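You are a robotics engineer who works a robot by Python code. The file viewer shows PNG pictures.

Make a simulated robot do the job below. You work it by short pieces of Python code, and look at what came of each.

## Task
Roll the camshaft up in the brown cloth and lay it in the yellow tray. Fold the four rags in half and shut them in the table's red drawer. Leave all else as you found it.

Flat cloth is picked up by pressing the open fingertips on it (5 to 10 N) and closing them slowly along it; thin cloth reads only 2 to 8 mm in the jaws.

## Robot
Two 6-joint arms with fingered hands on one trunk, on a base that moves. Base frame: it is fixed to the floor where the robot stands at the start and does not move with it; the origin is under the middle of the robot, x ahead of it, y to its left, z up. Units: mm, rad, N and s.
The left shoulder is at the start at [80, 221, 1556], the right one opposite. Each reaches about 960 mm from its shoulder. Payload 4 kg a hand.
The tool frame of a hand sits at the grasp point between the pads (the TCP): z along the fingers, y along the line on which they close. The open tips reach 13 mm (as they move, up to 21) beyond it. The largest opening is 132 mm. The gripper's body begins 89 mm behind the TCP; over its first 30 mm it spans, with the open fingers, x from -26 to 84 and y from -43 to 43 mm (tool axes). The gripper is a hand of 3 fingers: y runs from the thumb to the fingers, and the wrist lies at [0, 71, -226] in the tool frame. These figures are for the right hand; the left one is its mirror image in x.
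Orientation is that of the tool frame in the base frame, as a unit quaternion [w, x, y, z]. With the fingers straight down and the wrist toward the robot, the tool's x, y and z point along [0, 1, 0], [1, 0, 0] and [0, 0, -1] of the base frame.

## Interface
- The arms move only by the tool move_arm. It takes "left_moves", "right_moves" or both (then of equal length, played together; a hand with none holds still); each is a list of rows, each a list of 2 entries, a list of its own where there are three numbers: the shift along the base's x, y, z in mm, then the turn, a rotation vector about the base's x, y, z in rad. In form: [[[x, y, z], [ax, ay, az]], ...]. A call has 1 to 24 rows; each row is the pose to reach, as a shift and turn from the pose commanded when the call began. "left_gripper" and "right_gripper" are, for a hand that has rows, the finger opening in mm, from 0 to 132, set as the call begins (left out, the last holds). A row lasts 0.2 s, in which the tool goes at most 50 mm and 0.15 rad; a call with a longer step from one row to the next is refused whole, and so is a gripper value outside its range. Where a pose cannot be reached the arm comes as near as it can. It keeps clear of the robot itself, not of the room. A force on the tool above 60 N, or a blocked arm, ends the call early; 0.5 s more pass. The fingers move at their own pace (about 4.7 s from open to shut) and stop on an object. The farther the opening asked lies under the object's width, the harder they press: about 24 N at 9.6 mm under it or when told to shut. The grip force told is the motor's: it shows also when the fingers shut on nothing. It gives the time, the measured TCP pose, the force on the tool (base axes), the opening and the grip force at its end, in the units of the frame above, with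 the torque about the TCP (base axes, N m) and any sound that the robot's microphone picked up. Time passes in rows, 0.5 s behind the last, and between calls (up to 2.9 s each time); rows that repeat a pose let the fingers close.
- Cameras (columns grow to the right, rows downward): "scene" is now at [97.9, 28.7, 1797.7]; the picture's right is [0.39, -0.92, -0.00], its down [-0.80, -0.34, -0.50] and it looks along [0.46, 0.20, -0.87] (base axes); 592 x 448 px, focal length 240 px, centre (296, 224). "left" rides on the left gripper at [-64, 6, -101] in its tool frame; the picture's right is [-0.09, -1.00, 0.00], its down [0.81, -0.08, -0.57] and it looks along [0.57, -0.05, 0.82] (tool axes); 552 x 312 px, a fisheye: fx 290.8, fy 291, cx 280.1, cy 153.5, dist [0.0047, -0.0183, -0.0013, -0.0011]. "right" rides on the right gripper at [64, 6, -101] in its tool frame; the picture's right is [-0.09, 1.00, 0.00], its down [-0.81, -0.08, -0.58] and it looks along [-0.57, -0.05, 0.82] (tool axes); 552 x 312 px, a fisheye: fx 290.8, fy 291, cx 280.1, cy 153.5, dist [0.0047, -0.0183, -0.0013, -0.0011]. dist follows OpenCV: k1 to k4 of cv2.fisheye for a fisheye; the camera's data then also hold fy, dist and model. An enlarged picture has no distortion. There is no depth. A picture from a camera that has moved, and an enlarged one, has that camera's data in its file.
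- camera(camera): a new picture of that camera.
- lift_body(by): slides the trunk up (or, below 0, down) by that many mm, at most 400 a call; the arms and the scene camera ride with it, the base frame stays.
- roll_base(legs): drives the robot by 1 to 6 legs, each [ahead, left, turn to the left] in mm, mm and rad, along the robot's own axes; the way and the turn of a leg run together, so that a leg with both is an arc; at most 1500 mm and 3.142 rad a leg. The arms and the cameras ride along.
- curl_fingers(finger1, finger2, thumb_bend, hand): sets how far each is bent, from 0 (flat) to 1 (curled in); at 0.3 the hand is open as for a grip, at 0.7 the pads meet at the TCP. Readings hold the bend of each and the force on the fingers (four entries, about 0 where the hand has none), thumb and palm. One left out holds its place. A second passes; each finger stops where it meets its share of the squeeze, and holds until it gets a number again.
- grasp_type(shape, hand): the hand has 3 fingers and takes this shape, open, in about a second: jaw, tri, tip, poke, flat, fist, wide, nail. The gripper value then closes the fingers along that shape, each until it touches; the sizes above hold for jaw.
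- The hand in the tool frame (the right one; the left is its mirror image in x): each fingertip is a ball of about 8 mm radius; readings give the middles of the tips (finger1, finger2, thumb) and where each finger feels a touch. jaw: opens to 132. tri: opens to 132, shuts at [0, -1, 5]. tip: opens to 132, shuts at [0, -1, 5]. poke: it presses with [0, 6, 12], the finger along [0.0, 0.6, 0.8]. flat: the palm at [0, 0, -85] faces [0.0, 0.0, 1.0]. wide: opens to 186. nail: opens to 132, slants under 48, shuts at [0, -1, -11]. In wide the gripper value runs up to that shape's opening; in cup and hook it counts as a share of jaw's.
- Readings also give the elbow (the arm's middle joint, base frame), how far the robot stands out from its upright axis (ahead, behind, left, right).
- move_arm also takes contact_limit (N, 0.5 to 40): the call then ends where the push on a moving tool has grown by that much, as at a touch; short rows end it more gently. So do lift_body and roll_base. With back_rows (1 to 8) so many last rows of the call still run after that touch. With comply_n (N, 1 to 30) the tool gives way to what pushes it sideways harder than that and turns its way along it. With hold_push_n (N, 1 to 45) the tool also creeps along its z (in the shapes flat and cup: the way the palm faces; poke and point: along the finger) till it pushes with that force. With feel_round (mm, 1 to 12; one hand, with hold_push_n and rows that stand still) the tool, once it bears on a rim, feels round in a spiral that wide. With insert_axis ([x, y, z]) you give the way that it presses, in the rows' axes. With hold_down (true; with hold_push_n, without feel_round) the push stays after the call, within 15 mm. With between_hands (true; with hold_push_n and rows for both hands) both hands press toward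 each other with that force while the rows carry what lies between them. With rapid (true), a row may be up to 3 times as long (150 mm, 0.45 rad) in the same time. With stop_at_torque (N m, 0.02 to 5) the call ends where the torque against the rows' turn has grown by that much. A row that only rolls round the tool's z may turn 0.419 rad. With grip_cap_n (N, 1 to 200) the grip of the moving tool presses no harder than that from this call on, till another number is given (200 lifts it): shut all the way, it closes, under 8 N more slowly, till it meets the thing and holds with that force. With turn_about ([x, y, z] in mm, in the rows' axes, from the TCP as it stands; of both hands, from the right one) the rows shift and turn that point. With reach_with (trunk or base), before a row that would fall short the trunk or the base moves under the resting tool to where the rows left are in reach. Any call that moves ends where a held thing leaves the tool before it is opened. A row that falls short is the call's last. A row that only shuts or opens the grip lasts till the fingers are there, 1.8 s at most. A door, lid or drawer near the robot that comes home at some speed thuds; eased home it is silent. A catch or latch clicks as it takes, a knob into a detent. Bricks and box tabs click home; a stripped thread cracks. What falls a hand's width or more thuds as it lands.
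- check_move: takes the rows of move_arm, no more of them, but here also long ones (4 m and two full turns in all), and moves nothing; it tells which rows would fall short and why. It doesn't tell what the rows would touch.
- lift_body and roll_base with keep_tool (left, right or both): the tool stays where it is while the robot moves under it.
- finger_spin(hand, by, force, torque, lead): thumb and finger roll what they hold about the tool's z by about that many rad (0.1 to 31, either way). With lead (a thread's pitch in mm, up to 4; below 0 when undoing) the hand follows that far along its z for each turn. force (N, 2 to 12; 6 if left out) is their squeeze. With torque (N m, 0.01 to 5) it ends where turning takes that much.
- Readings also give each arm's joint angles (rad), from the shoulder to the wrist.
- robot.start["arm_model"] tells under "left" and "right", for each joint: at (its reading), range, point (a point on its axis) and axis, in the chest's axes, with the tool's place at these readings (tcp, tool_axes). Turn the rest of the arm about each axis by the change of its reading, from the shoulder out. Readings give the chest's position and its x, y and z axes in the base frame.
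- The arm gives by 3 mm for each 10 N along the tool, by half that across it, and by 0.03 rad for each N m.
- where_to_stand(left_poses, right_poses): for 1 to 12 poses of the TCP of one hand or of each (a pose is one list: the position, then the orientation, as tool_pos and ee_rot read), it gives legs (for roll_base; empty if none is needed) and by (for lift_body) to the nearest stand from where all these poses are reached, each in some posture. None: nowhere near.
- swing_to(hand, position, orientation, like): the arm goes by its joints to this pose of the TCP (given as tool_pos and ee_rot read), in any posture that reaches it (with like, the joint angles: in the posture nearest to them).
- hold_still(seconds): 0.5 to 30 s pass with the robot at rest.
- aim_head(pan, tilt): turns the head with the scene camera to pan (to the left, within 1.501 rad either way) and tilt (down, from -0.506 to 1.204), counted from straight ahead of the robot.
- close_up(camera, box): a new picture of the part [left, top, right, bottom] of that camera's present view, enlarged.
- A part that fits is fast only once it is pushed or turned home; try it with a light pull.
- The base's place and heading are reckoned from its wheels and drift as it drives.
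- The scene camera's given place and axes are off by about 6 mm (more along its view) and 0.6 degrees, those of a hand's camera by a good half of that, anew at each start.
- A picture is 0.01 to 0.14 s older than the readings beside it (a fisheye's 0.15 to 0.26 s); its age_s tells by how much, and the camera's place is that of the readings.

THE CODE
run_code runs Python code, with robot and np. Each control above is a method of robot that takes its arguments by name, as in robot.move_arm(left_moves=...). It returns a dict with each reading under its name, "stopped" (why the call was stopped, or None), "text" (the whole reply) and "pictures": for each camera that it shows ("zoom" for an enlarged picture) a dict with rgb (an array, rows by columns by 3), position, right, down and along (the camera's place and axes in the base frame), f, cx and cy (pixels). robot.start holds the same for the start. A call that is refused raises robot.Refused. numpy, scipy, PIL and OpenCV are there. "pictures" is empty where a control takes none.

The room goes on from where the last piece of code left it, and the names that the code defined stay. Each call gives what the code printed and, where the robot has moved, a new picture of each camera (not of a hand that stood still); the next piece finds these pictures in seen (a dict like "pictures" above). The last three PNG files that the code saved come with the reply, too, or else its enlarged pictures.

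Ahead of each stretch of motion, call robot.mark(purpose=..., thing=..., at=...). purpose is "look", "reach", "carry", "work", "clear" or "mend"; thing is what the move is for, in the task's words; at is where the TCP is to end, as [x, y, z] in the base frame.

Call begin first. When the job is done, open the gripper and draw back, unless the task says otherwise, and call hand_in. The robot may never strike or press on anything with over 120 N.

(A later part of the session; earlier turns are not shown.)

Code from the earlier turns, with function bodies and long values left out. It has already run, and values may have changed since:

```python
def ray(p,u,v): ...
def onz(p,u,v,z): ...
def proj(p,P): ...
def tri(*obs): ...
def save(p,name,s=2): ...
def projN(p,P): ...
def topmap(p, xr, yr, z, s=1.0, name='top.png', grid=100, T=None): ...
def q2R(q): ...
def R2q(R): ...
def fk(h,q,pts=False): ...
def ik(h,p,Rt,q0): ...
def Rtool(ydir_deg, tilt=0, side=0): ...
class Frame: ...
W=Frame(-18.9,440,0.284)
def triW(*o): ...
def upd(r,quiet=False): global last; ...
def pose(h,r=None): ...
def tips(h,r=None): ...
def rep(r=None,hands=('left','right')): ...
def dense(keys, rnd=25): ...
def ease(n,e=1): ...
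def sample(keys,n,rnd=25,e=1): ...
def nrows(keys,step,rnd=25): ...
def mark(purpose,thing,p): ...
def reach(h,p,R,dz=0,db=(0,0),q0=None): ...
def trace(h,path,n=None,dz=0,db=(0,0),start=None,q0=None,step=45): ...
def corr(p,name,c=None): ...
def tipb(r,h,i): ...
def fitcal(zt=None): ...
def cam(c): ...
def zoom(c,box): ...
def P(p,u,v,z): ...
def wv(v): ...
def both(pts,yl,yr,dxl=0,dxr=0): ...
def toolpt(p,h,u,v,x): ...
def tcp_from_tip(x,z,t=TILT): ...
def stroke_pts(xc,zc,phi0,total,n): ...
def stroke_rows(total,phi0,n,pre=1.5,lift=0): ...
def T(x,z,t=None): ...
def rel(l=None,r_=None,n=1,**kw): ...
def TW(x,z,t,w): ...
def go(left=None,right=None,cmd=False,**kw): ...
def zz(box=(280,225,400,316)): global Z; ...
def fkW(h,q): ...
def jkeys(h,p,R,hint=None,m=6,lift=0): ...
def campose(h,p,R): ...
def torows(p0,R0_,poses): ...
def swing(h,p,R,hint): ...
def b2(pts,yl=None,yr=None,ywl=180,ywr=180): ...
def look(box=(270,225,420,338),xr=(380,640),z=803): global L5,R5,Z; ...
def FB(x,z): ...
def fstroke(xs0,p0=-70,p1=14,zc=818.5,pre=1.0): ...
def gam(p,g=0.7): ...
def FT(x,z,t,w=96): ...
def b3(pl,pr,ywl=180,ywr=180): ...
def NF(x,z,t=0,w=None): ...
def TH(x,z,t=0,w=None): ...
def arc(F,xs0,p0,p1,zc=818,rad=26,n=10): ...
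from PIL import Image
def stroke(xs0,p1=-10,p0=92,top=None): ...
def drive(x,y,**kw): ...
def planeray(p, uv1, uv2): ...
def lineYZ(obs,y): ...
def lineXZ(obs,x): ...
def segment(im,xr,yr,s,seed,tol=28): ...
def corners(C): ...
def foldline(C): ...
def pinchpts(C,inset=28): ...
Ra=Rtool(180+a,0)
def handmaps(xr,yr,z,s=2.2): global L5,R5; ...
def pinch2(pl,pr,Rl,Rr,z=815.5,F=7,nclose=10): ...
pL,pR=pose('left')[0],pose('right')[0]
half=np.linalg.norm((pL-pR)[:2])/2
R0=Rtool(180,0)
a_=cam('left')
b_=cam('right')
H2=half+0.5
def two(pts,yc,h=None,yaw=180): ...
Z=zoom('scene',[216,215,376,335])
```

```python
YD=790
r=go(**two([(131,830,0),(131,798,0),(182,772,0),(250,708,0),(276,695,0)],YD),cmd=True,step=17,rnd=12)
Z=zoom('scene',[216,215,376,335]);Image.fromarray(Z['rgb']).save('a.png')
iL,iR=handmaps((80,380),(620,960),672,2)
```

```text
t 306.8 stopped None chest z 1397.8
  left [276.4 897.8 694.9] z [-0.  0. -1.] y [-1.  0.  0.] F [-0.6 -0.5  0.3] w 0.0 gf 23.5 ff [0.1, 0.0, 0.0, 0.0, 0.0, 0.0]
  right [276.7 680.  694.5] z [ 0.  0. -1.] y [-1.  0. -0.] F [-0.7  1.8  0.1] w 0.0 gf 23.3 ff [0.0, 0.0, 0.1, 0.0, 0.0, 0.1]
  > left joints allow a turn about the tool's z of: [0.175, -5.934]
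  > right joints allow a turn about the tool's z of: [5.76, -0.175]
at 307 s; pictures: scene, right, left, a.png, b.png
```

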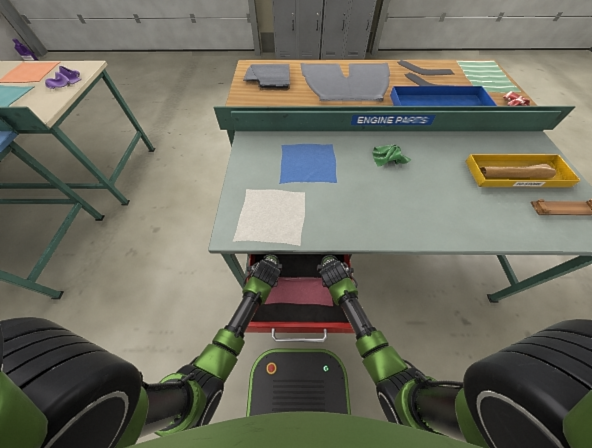

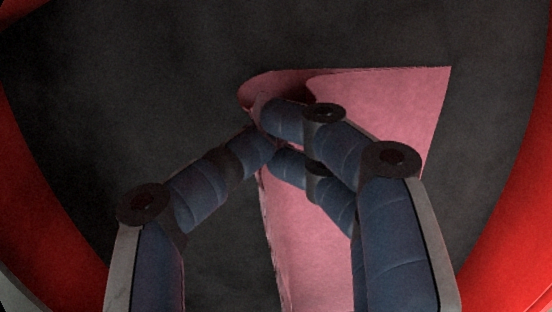

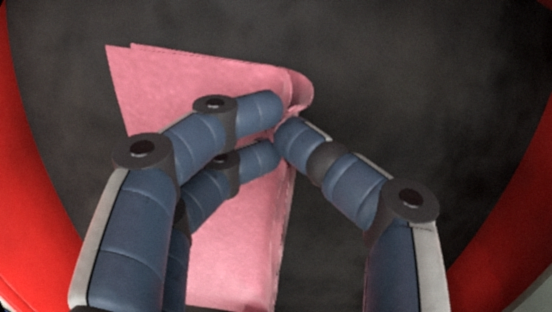

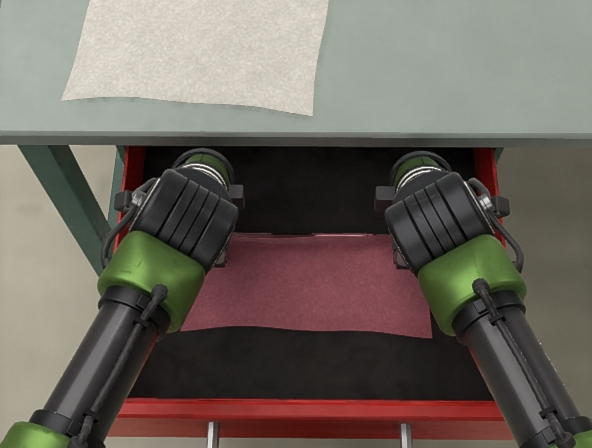

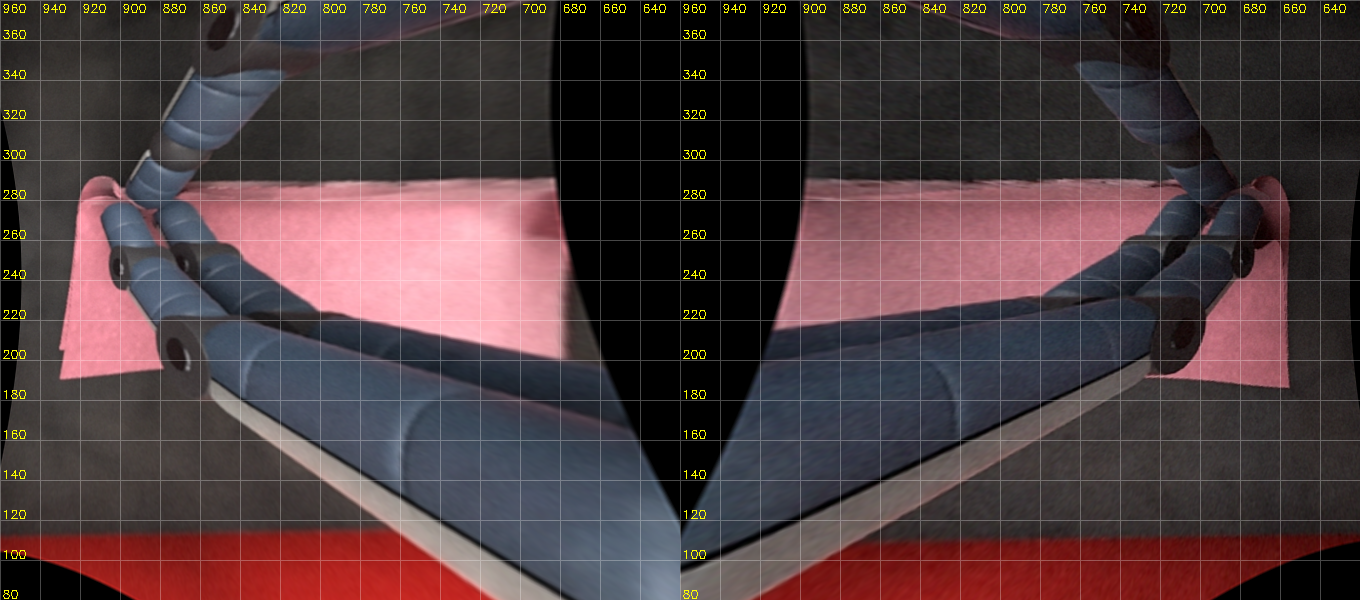

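```python
mark('clear','pink rag',(270,790,760))
r=go(**two([(291,697,0)],YD,H2-1),cmd=True,n=6,lg=32,rg=32,e=0)
iL,iR=handmaps((80,380),(620,960),672,2)
Image.open('b.png').save('a.png')
r=go(**two([(290,712,0),(272,735,0),(268,775,0)],YD,H2-1),cmd=True,step=20,rnd=10,lg=46,rg=46)
iL,iR=handmaps((80,380),(620,960),672,2)
```

```text
t 308.5 stopped None chest z 1397.8
  left [291.5 897.  696.5] z [-0.  0. -1.] y [-1.  0.  0.] F [-0.5  0.4  0.6] w 31.9 gf 0.0 ff [0.1, 0.1, 0.0, 0.0, 0.1, 0.0]
  right [291.2 681.1 696.3] z [ 0.  0. -1.] y [-1.  0. -0.] F [-0.3  0.1 -0.7] w 31.0 gf 0.0 ff [0.0, 0.0, 0.0, 0.0, 0.0, 0.0]
  > left joints allow a turn about the tool's z of: [0.175, -5.934]
  > right joints allow a turn about the tool's z of: [5.934, -0.175]
t 310.3 stopped None chest z 1397.8
  left [268.1 896.8 774.9] z [-0.  0. -1.] y [-1.  0.  0.] F [-0.1  0.7  0.2] w 45.5 gf 0.0 ff [0.0, 0.0, 0.1, 0.0, 0.0, 0.1]
  right [268.1 681.1 774.8] z [ 0.  0. -1.] y [-1.  0. -0.] F [ 0.2 -0.1 -1.1] w 44.9 gf 0.1 ff [0.0, 0.0, 0.1, 0.0, 0.0, 0.0]
  > left joints allow a turn about the tool's z of: [0.175, -1.745]
  > right joints allow a turn about the tool's z of: [1.745, -0.175]
at 310 s; pictures: scene, right, left, a.png, b.png
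```

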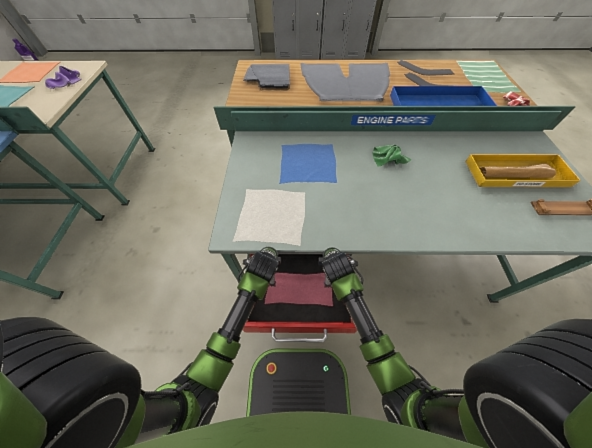

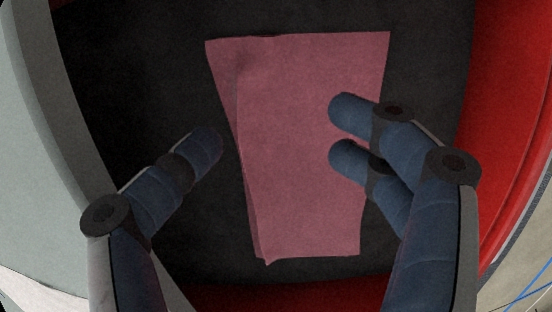

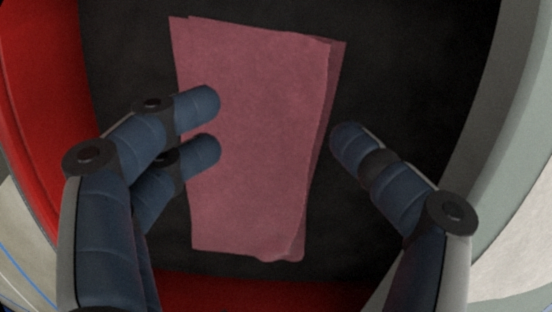

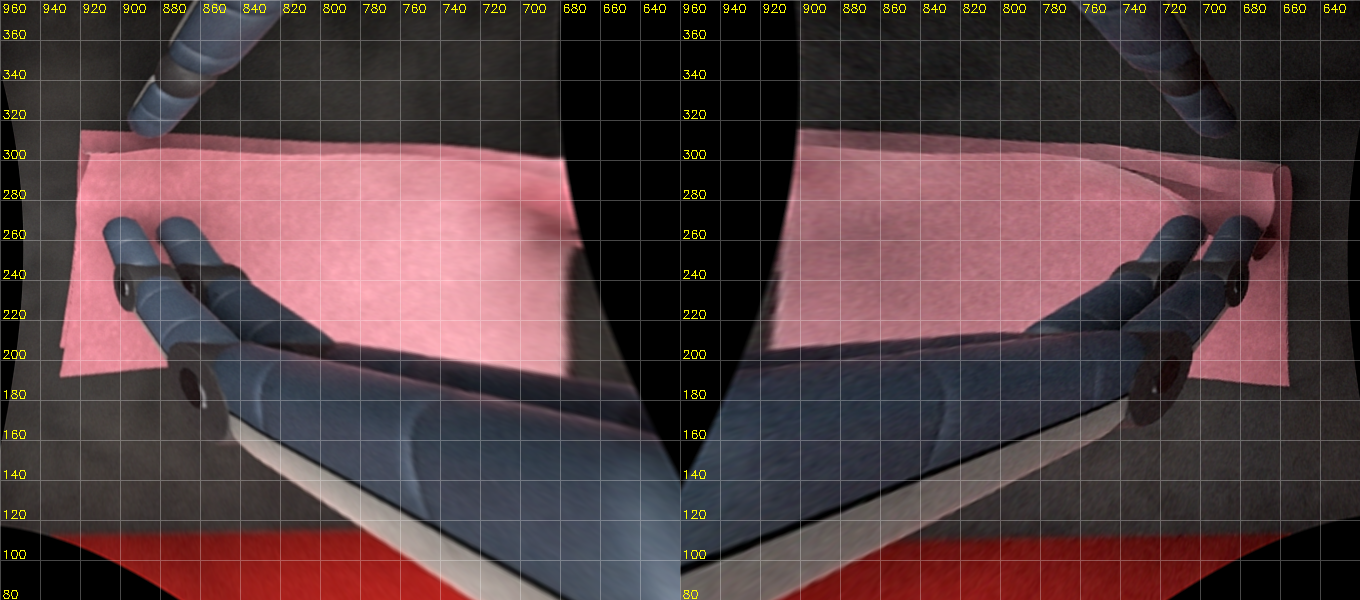

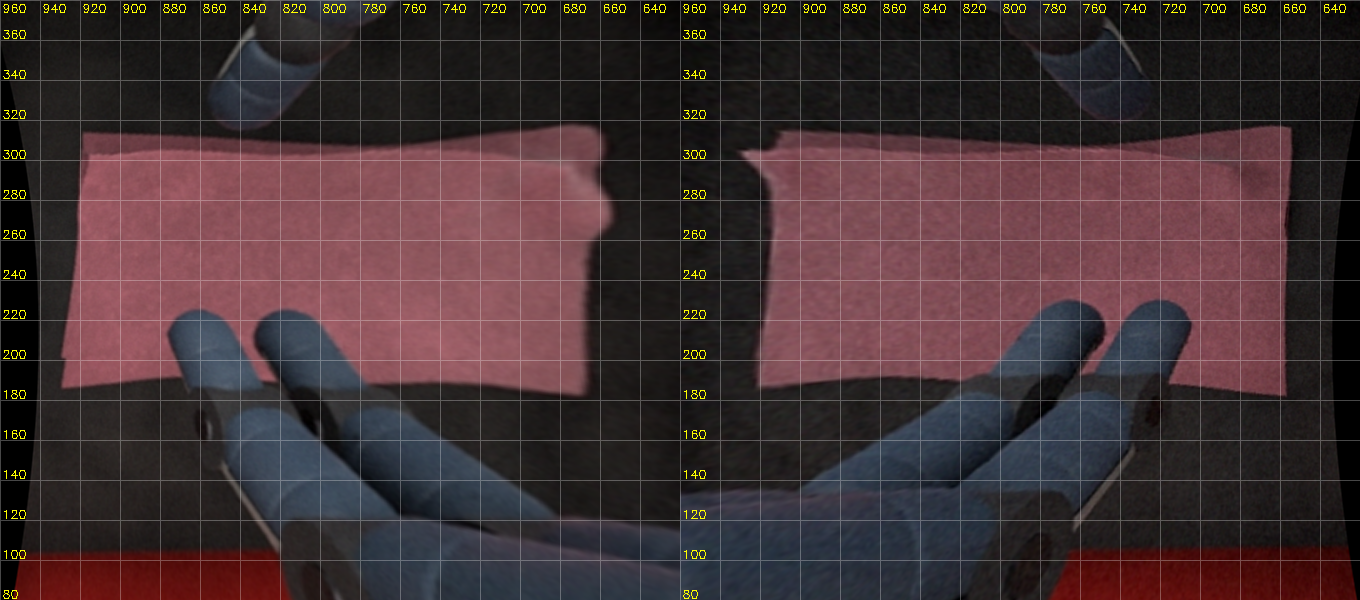

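```python
a_=zoom('right',[195,0,405,110]);b_=zoom('left',[155,0,365,110])
f=lambda z:(255*np.clip(z['rgb']/255.*1.5,0,1)**0.8).astype('uint8')
Image.fromarray(np.concatenate([f(a_),f(b_)],1)).save('a.png')
a2=zoom('right',[235,205,375,285]);b2_=zoom('left',[180,205,320,285])
Image.fromarray(np.concatenate([f(a2),f(b2_)],1)).save('b.png')
```

```text
at 310 s; pictures: a.png, b.png
```

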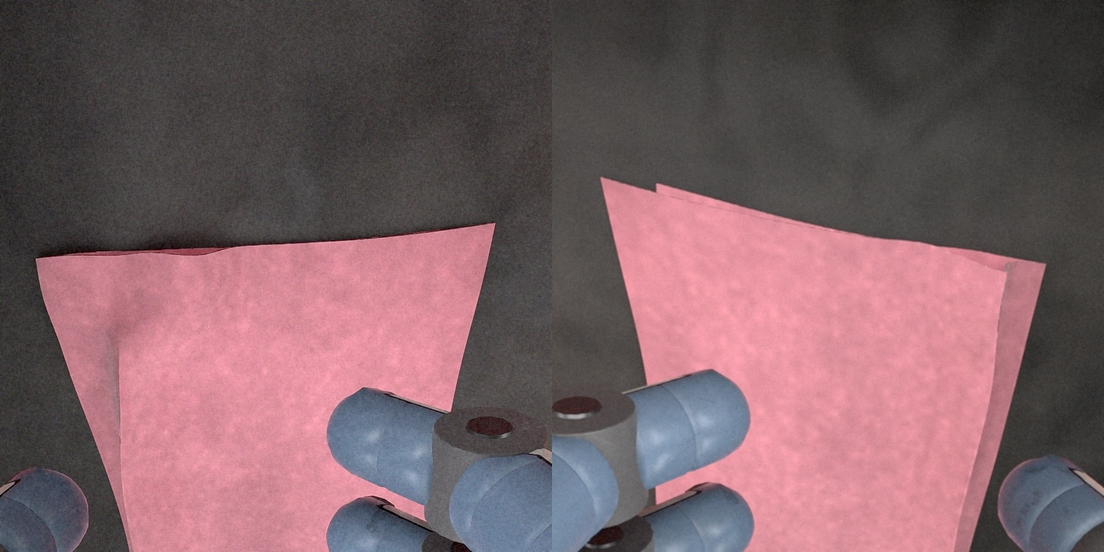

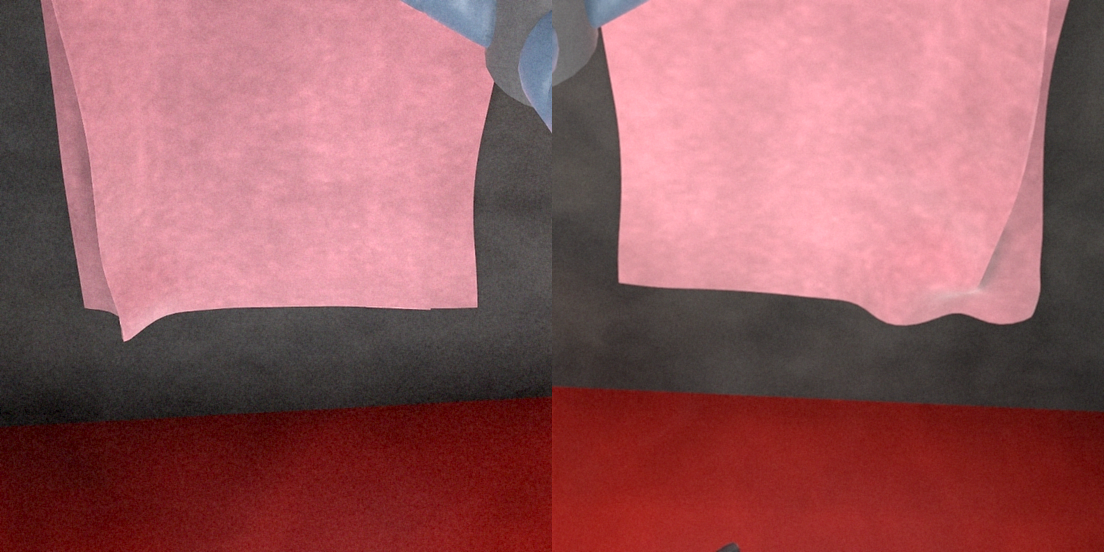

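```python
mark('reach','white rag',(520,915,815))
r=go(**two([(255,830,0),(215,885,0)],YD,109),cmd=True,step=35,rnd=30,quiet=True)
drive(-130,912)
ZP=zoom('scene',[225,160,365,270])
xr,yr=(340,720),(730,1110)
im=topmap(ZP,xr,yr,801,2.4,'a.png',T=W.b,grid=20)
C,A=segment(im,xr,yr,2.4,(520,915),11);K=corners(C);print({k:np.round(v,1) for k,v in K.items()},A**.5)
pl,pr,a=pinchpts(C);print(pl,pr,a)
```

```text
t 313.9 stopped None chest z 1397.8
  left [ 256.5 1025.2  884.4] z [-0. -0. -1.] y [-1.  0.  0.] F [-0.1  0.6  0.2] w 45.5 gf 0.0 ff [0.0, 0.0, 0.0, 0.1, 0.0, 0.0]
  right [256.2 807.4 884.3] z [-0.  0. -1.] y [-1.  0.  0.] F [-0.4  0.7 -0.3] w 44.9 gf 0.0 ff [0.1, 0.0, 0.1, 0.0, 0.0, 0.0]
chest [-129.2  914.5 1397.8] hd 0.015
{'NL': array([ 419.2, 1072.1]), 'NR': array([379.6, 814.2]), 'FL': array([ 666.7, 1041.7]), 'FR': array([649.6, 770.4])} 269.01472749853514
corner angle -6.1 fit [-1.6 -5.1] edges 122.6 -152.3
[ 537.199 1018.766] [515.843 800.948] -5.599759935588016
at 314 s; pictures: scene, right, left, a.png
```

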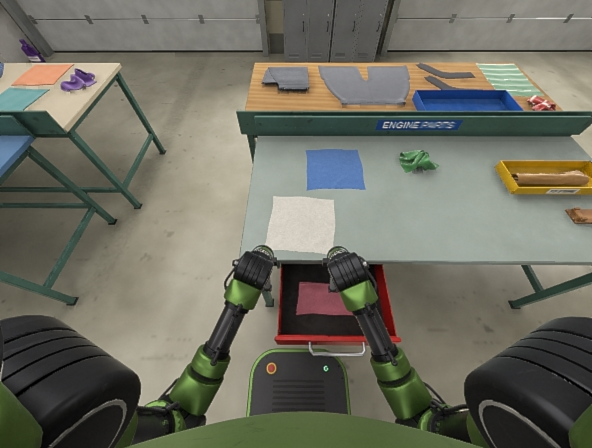

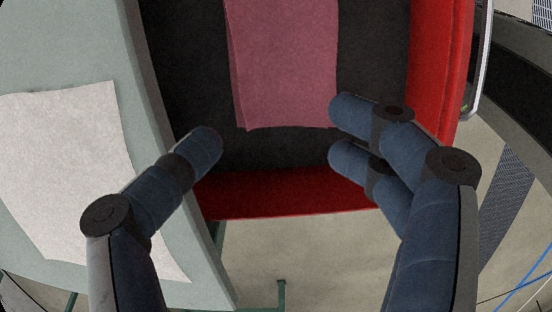

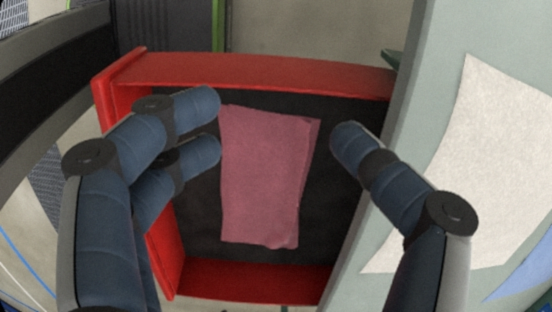

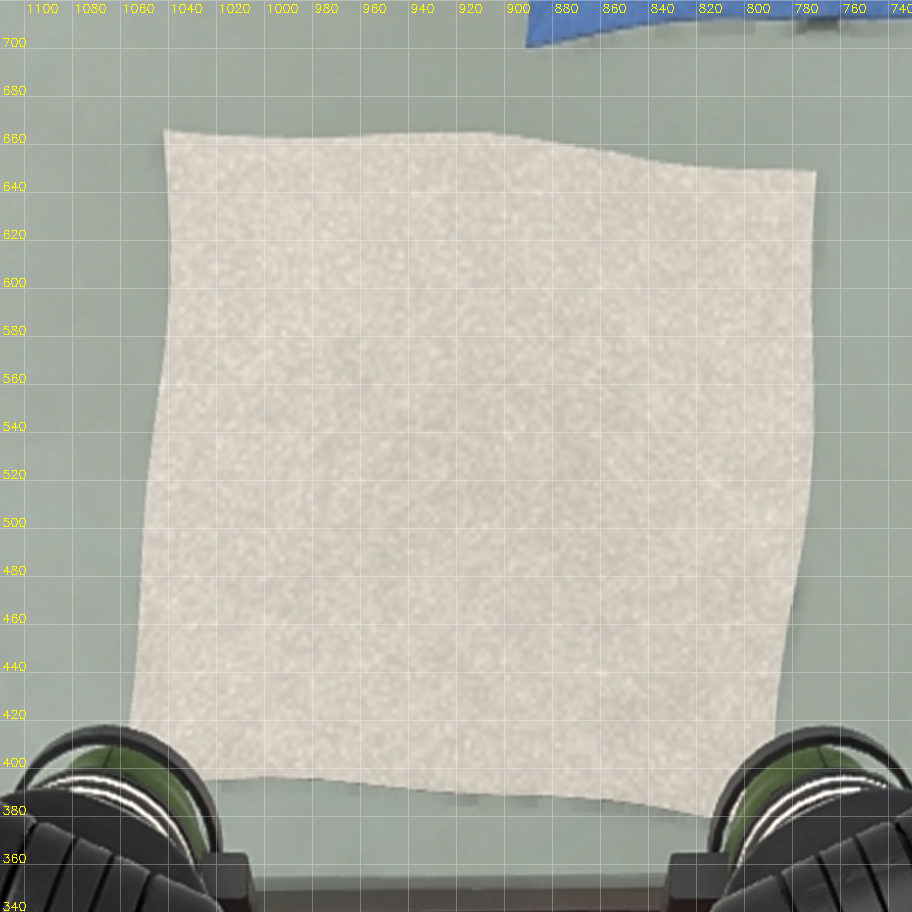

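```python
pl=np.array([524,1020.5]);pr=np.array([510,802.]);a=-3.6;Ra=Rtool(180+a,0)
r=go(left=[((440,pl[1],882),Rtool(180+a*.7)),((*pl,850),Ra)],right=[((430,pr[1],882),Rtool(180+a*.7)),((*pr,850),Ra)],cmd=True,lg=46,rg=46,rnd=50)
iL,iR=handmaps((340,720),(745,1085),801,2)
```

```text
t 316.1 stopped None chest z 1397.8
  left [ 523.7 1019.4  850.3] z [ 0.  0. -1.] y [-1.    0.06 -0.  ] F [-0.4  1.   0.9] w 45.5 gf 0.1 ff [0.0, 0.1, 0.1, 0.0, 0.1, 0.0]
  right [509.1 800.9 849.8] z [ 0.  0. -1.] y [-1.    0.06 -0.  ] F [0.2 0.5 0. ] w 44.9 gf 0.1 ff [0.0, 0.1, 0.0, 0.0, 0.0, 0.0]
  > left joints allow a turn about the tool's z of: [0.0, -2.269]
  > right joints allow a turn about the tool's z of: [2.094, 0.0]
at 316 s; pictures: scene, right, left, b.png
```

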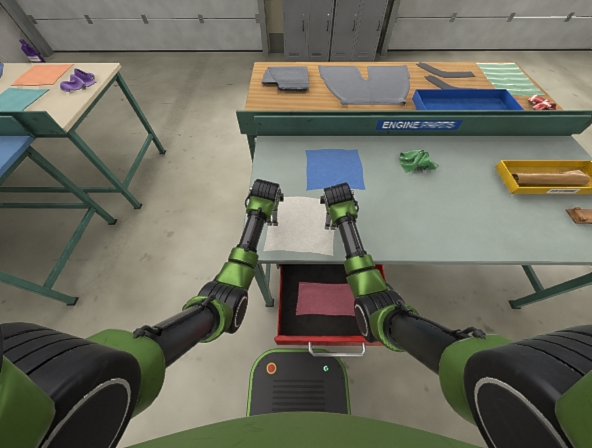

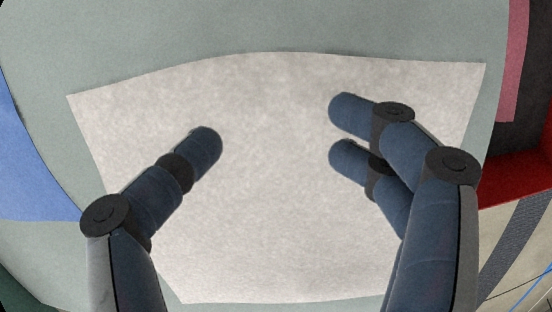

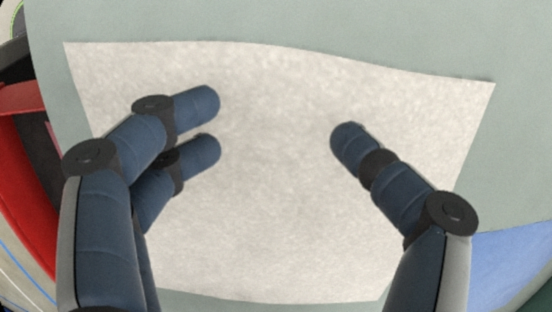

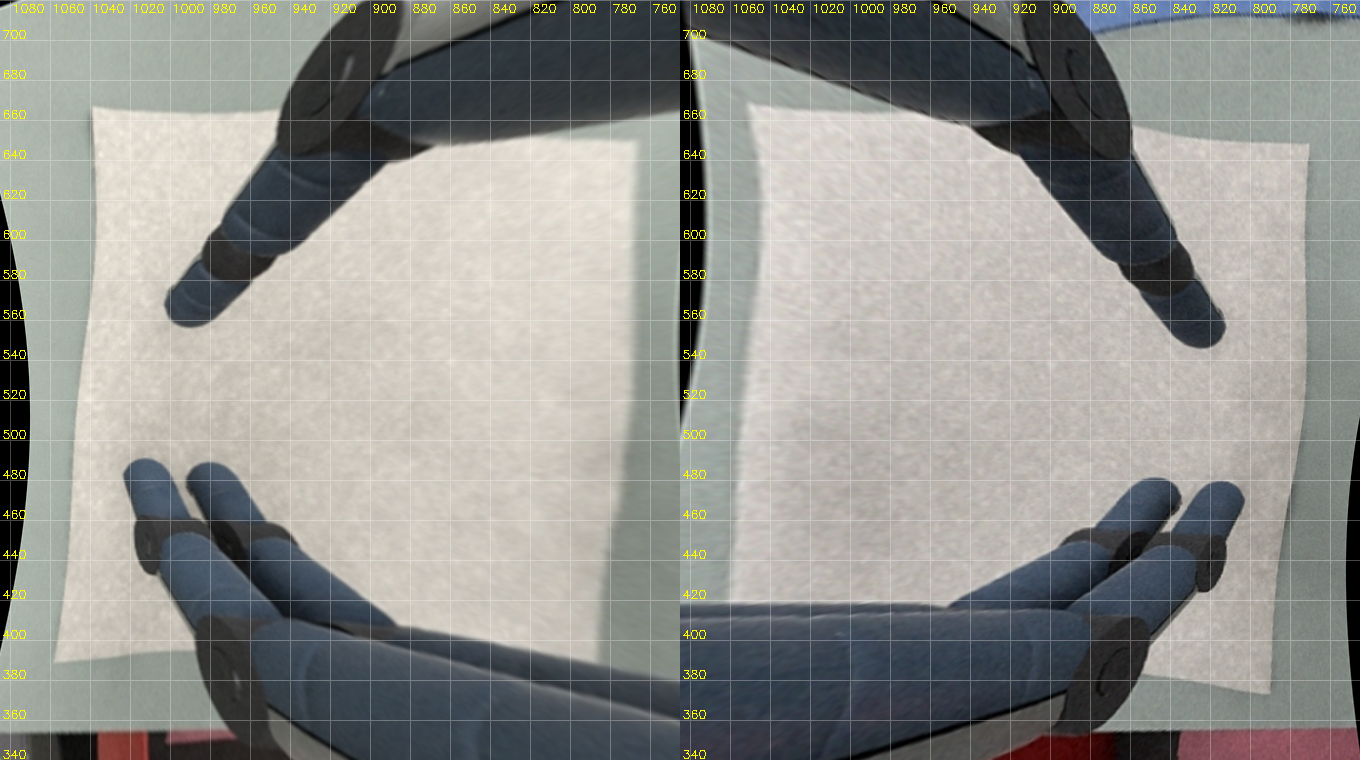

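```python
pl=np.array([522,1020.5]);pr=np.array([508.3,802.5])
mark('work','white rag',(515,911,815))
r=pinch2(pl,pr,Ra,Ra,nclose=9)
iL,iR=handmaps((340,720),(745,1085),801,2)
```

```text
t 318.2 stopped None chest z 1398.0
  left [ 521.3 1019.1  815. ] z [ 0.  0. -1.] y [-1.    0.06 -0.  ] F [-1.1  1.4  4.9] w 46.4 gf 0.1 ff [0.1, 0.1, 0.0, 0.0, 0.1, 0.1]
  right [507.9 801.3 815.1] z [ 0.  0. -1.] y [-1.    0.06 -0.  ] F [-0.2  0.2  5.8] w 46.9 gf 0.1 ff [0.0, 0.0, 0.1, 0.1, 0.0, 0.0]
  > left joints allow a turn about the tool's z of: [0.0, -1.92]
  > right joints allow a turn about the tool's z of: [2.269, 0.0]
t 322.8 stopped None chest z 1397.9
  left [ 523.1 1018.3  815.4] z [ 0.01  0.   -1.  ] y [-1.    0.06 -0.01] F [ 0.2 -1.4  6.7] w 0.0 gf 23.7 ff [0.1, 0.1, 0.1, 0.0, 0.0, 0.1]
  right [508.4 801.8 815.2] z [ 0.01  0.01 -1.  ] y [-1.    0.06 -0.01] F [1.3 3.3 6.7] w 0.0 gf 24.4 ff [0.1, 0.1, 0.0, 0.1, 0.0, 0.0]
  > left joints allow a turn about the tool's z of: [0.0, -1.92]
  > right joints allow a turn about the tool's z of: [2.269, 0.0]
at 323 s; pictures: scene, right, left, b.png
```

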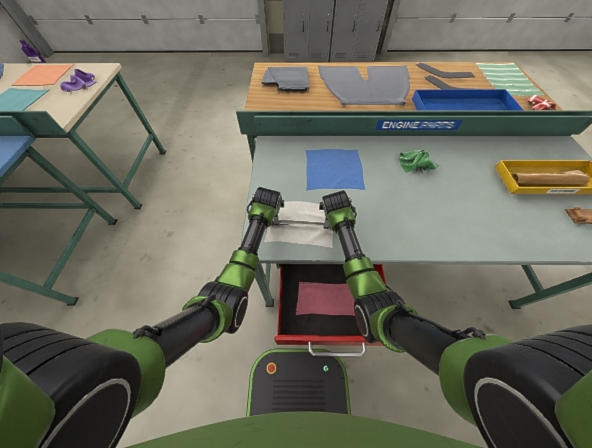

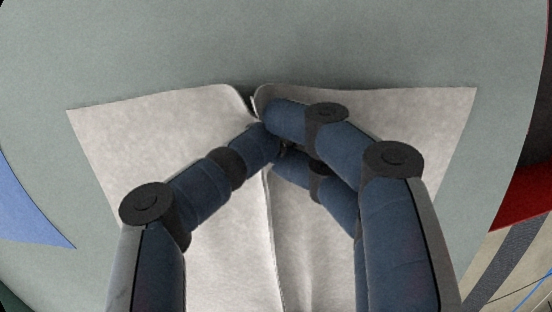

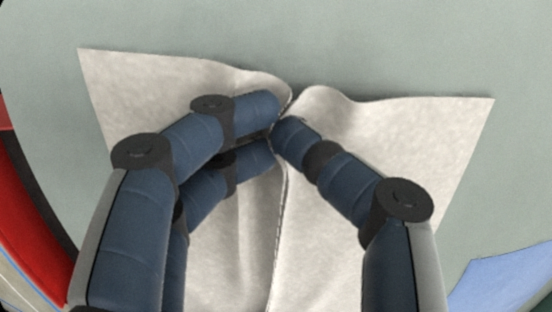

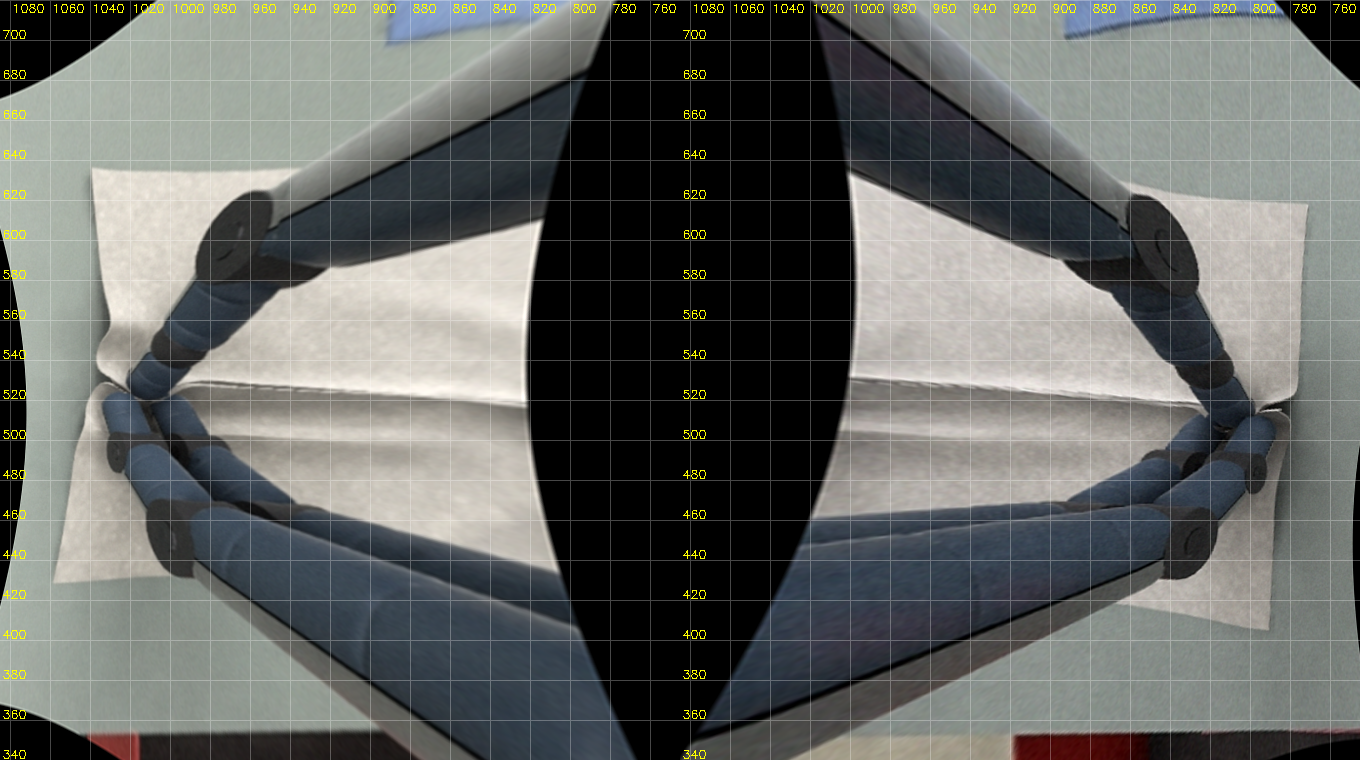

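```python
def lift2(yc,xend,Rl,zend=925):
    global H2
    pL,pR=pose('left')[0],pose('right')[0];H2=np.linalg.norm((pL-pR)[:2])/2+0.5;print('half',H2)
    xm=(pL[0]+pR[0])/2
    L=[((pL[0],pL[1],860),Rl),((pL[0]-8,pL[1]+0.5,950),Rl),((xm-90,yc+H2,965),R0),((320,yc+H2,960),R0),((xend,yc+H2,zend),R0)]
    Rr=[((pR[0],pR[1],860),Rl),((pR[0]-8,pR[1]-0.5,950),Rl),((xm-90,yc-H2,965),R0),((320,yc-H2,960),R0),((xend,yc-H2,zend),R0)]
    return go(left=L,right=Rr,cmd=True,step=30,rnd=30)
mark('carry','white rag',(264,790,700))
lift2(912,181,Ra)
drive(-172,788)
Z=zoom('scene',[216,215,376,335]);Image.fromarray(Z['rgb']).save('a.png')
a_=cam('left');b_=cam('right')
topmap(Z,(40,400),(560,1020),767,2,'b.png',T=W.b,grid=20);
```

```text
half 109.03059476479433
t 327.0 stopped None chest z 1397.8
  left [ 179.3 1022.   921.3] z [-0.01  0.   -1.  ] y [-1.   -0.    0.01] F [ 0.3 -1.7  0.7] w 0.0 gf 23.9 ff [0.1, 0.0, 0.1, 0.1, 0.1, 0.1]
  right [180.8 802.7 922.2] z [-0. -0. -1.] y [-1.  0.  0.] F [ 0.2  2.4 -0.6] w 0.0 gf 23.7 ff [0.0, 0.0, 0.0, 0.0, 0.0, 0.0]
  > left joints allow a turn about the tool's z of: [0.349, -0.873]
  > right joints allow a turn about the tool's z of: [0.873, -0.349]
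t 329.1 stopped None chest z 1397.8
  left [138.3 894.3 921.5] z [-0.01  0.   -1.  ] y [-1.    0.    0.01] F [-0.5 -1.4  0.1] w 0.0 gf 24.2 ff [0.0, 0.0, 0.1, 0.1, 0.1, 0.0]
  right [138.9 674.9 921.6] z [-0. -0. -1.] y [-1.    0.01  0.  ] F [ 0.3  2.9 -0.1] w 0.0 gf 24.4 ff [0.0, 0.0, 0.0, 0.0, 0.0, 0.0]
chest [-171.8  785.4 1397.8] hd 0.01
at 330 s; pictures: scene, right, left, a.png, b.png
```

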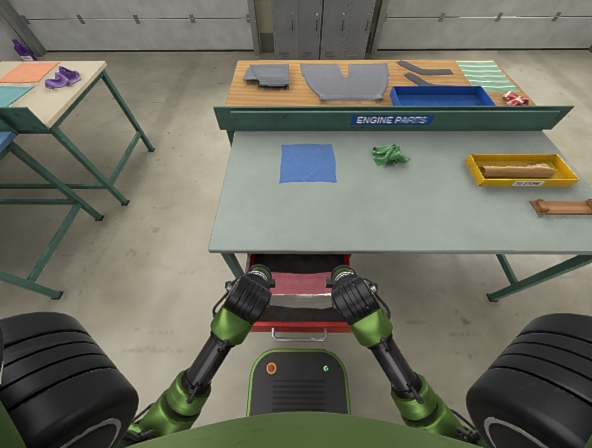

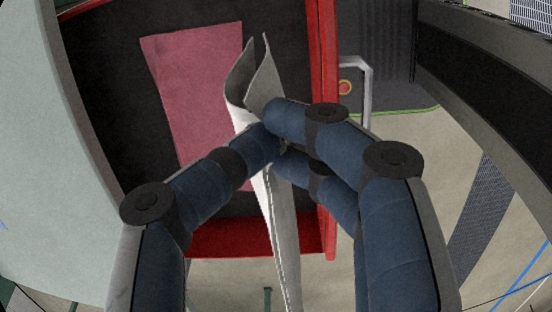

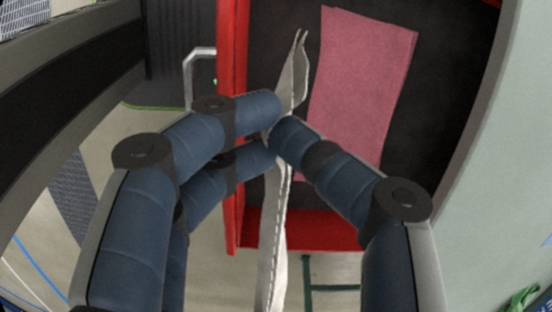

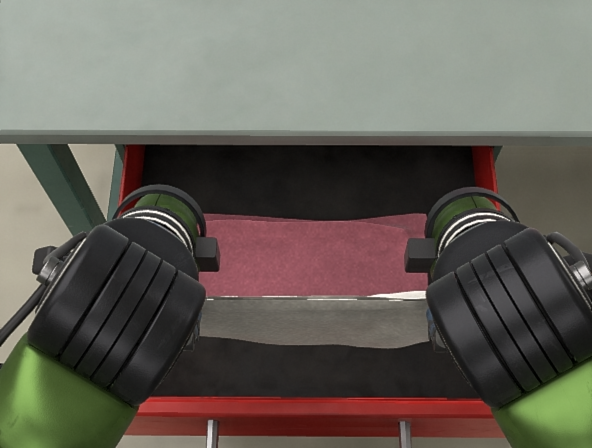

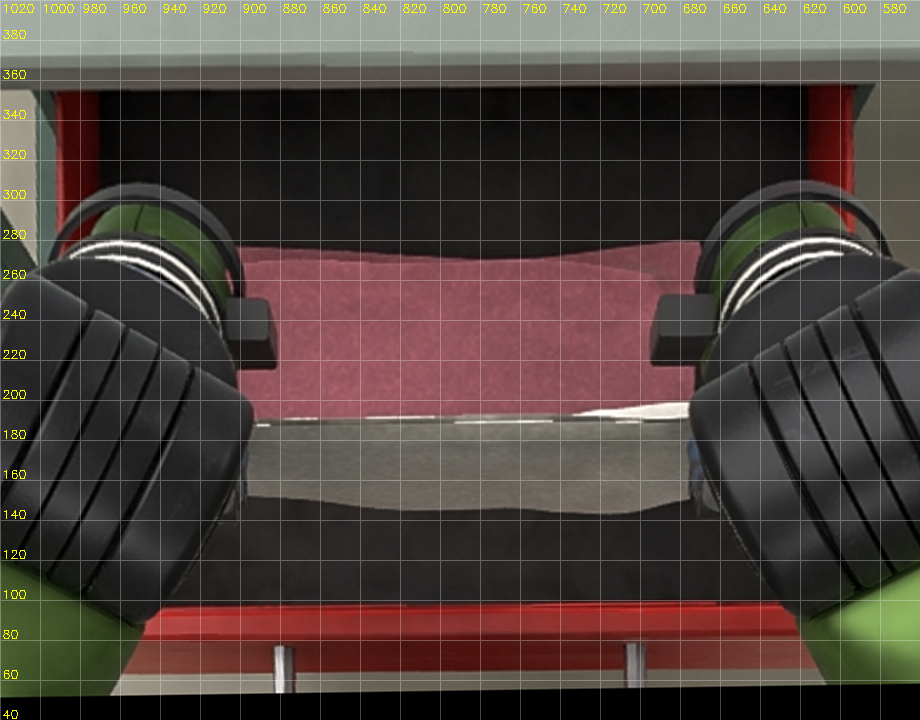

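```python
YD=791
r=go(**two([(122,830,0),(122,798,0),(170,772,0),(240,712,0),(266,700,0)],YD),cmd=True,step=17,rnd=12)
Z=zoom('scene',[216,215,376,335]);Image.fromarray(Z['rgb']).save('a.png')
iL,iR=handmaps((80,380),(620,960),675,2)
```

```text
t 334.0 stopped None chest z 1397.8
  left [266.4 901.3 699.7] z [-0. -0. -1.] y [-1.  0.  0.] F [-0.4 -0.4  0.6] w 0.0 gf 24.3 ff [0.0, 0.0, 0.1, 0.0, 0.0, 0.1]
  right [266.9 683.9 699.9] z [-0.  0. -1.] y [-1. -0.  0.] F [-0.4  1.4 -0.1] w 0.0 gf 24.1 ff [0.0, 0.0, 0.0, 0.1, 0.1, 0.0]
  > left joints allow a turn about the tool's z of: [0.175, -2.443]
  > right joints allow a turn about the tool's z of: [2.443, -0.175]
at 334 s; pictures: scene, right, left, a.png, b.png
```

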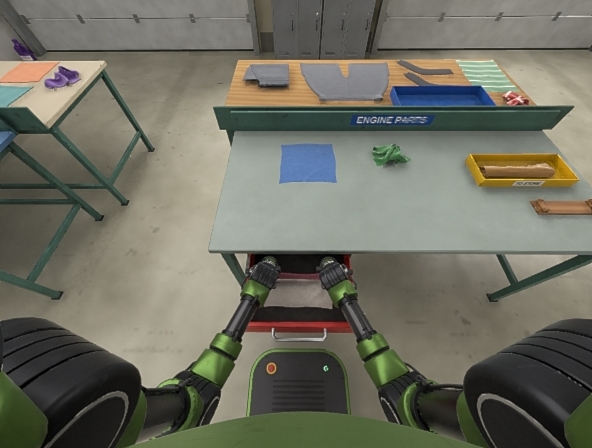

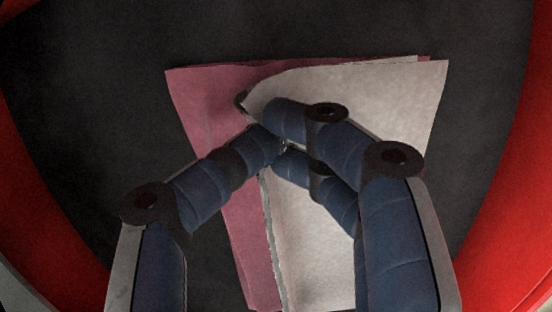

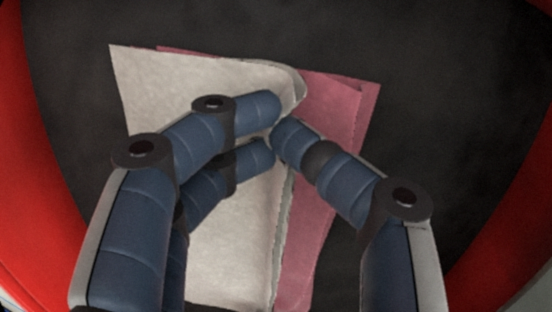

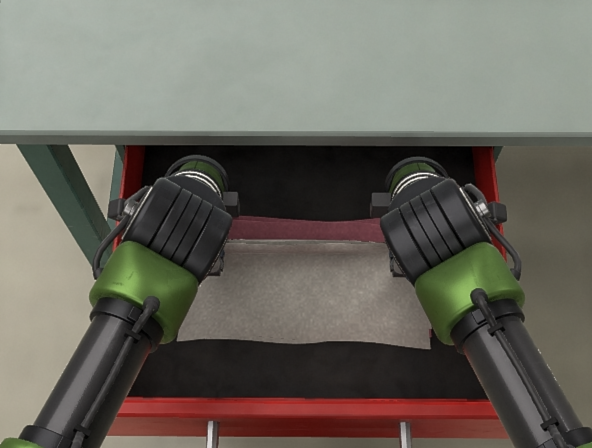

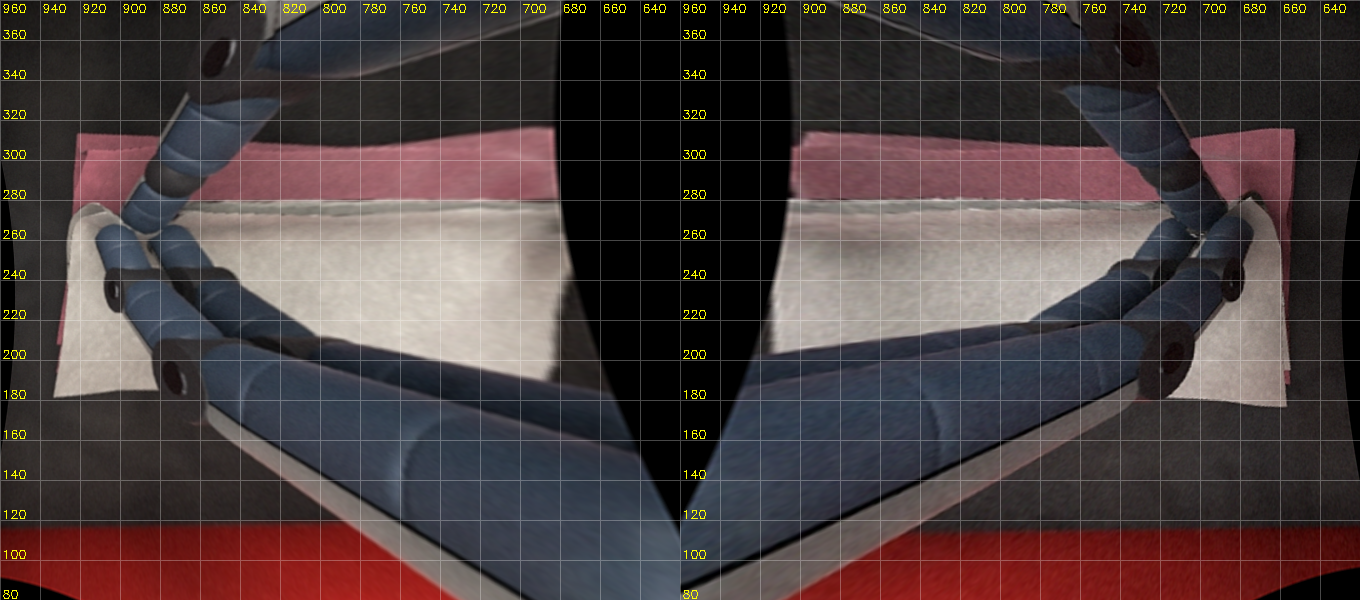

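```python
a_=zoom('right',[215,40,455,160]);b_=zoom('left',[95,30,335,150])
f=lambda z:(255*np.clip(z['rgb']/255.*1.2,0,1)**0.7).astype('uint8')
Image.fromarray(np.concatenate([f(a_),f(b_)],1)).save('a.png')
```

```text
at 334 s; pictures: a.png
```

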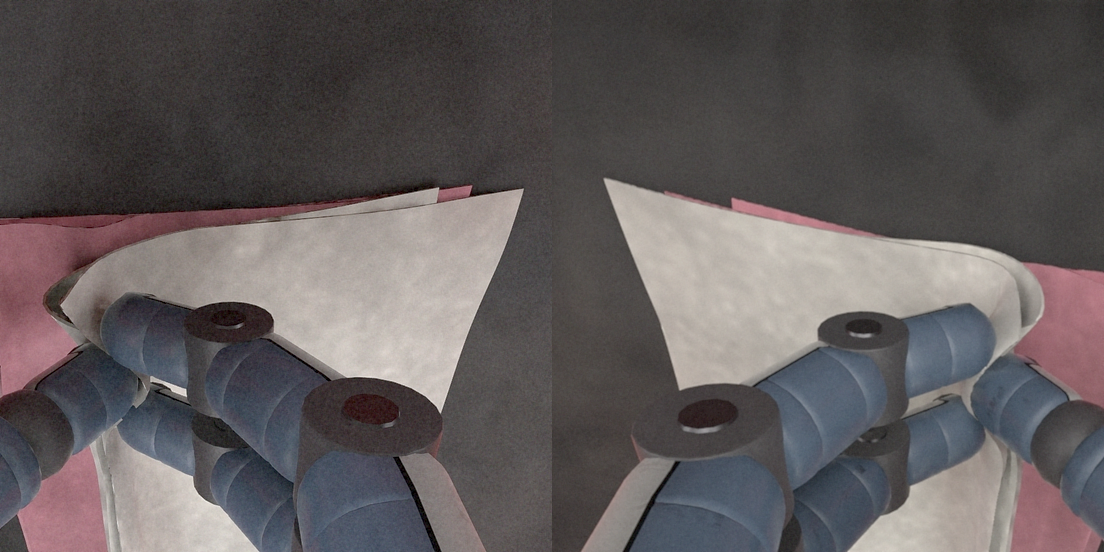

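```python
mark('clear','white rag',(255,791,830))
r=go(**two([(283,702,0)],YD,H2-1),cmd=True,n=6,lg=32,rg=32,e=0,quiet=True)
r=go(**two([(284,717,0),(272,742,0),(270,800,0)],YD,H2-1),cmd=True,step=25,rnd=10,lg=46,rg=46)
iL,iR=handmaps((80,380),(620,960),676,2)
a_=zoom('right',[185,0,405,110]);b_=zoom('left',[155,0,375,110])
Image.fromarray(np.concatenate([f(a_),f(b_)],1)).save('a.png')
```

```text
t 337.2 stopped None chest z 1397.8
  left [270.8 900.5 799. ] z [-0. -0. -1.] y [-1.  0.  0.] F [-0.4  0.6  0.3] w 45.1 gf 0.1 ff [0.0, 0.1, 0.0, 0.0, 0.1, 0.0]
  right [270.8 684.2 800. ] z [-0.  0. -1.] y [-1. -0.  0.] F [ 0.2  0.9 -1.5] w 46.0 gf 0.1 ff [0.1, 0.0, 0.1, 0.0, 0.0, 0.0]
  > left joints allow a turn about the tool's z of: [0.175, -1.571]
  > right joints allow a turn about the tool's z of: [1.571, -0.175]
at 337 s; pictures: scene, right, left, b.png, a.png
```

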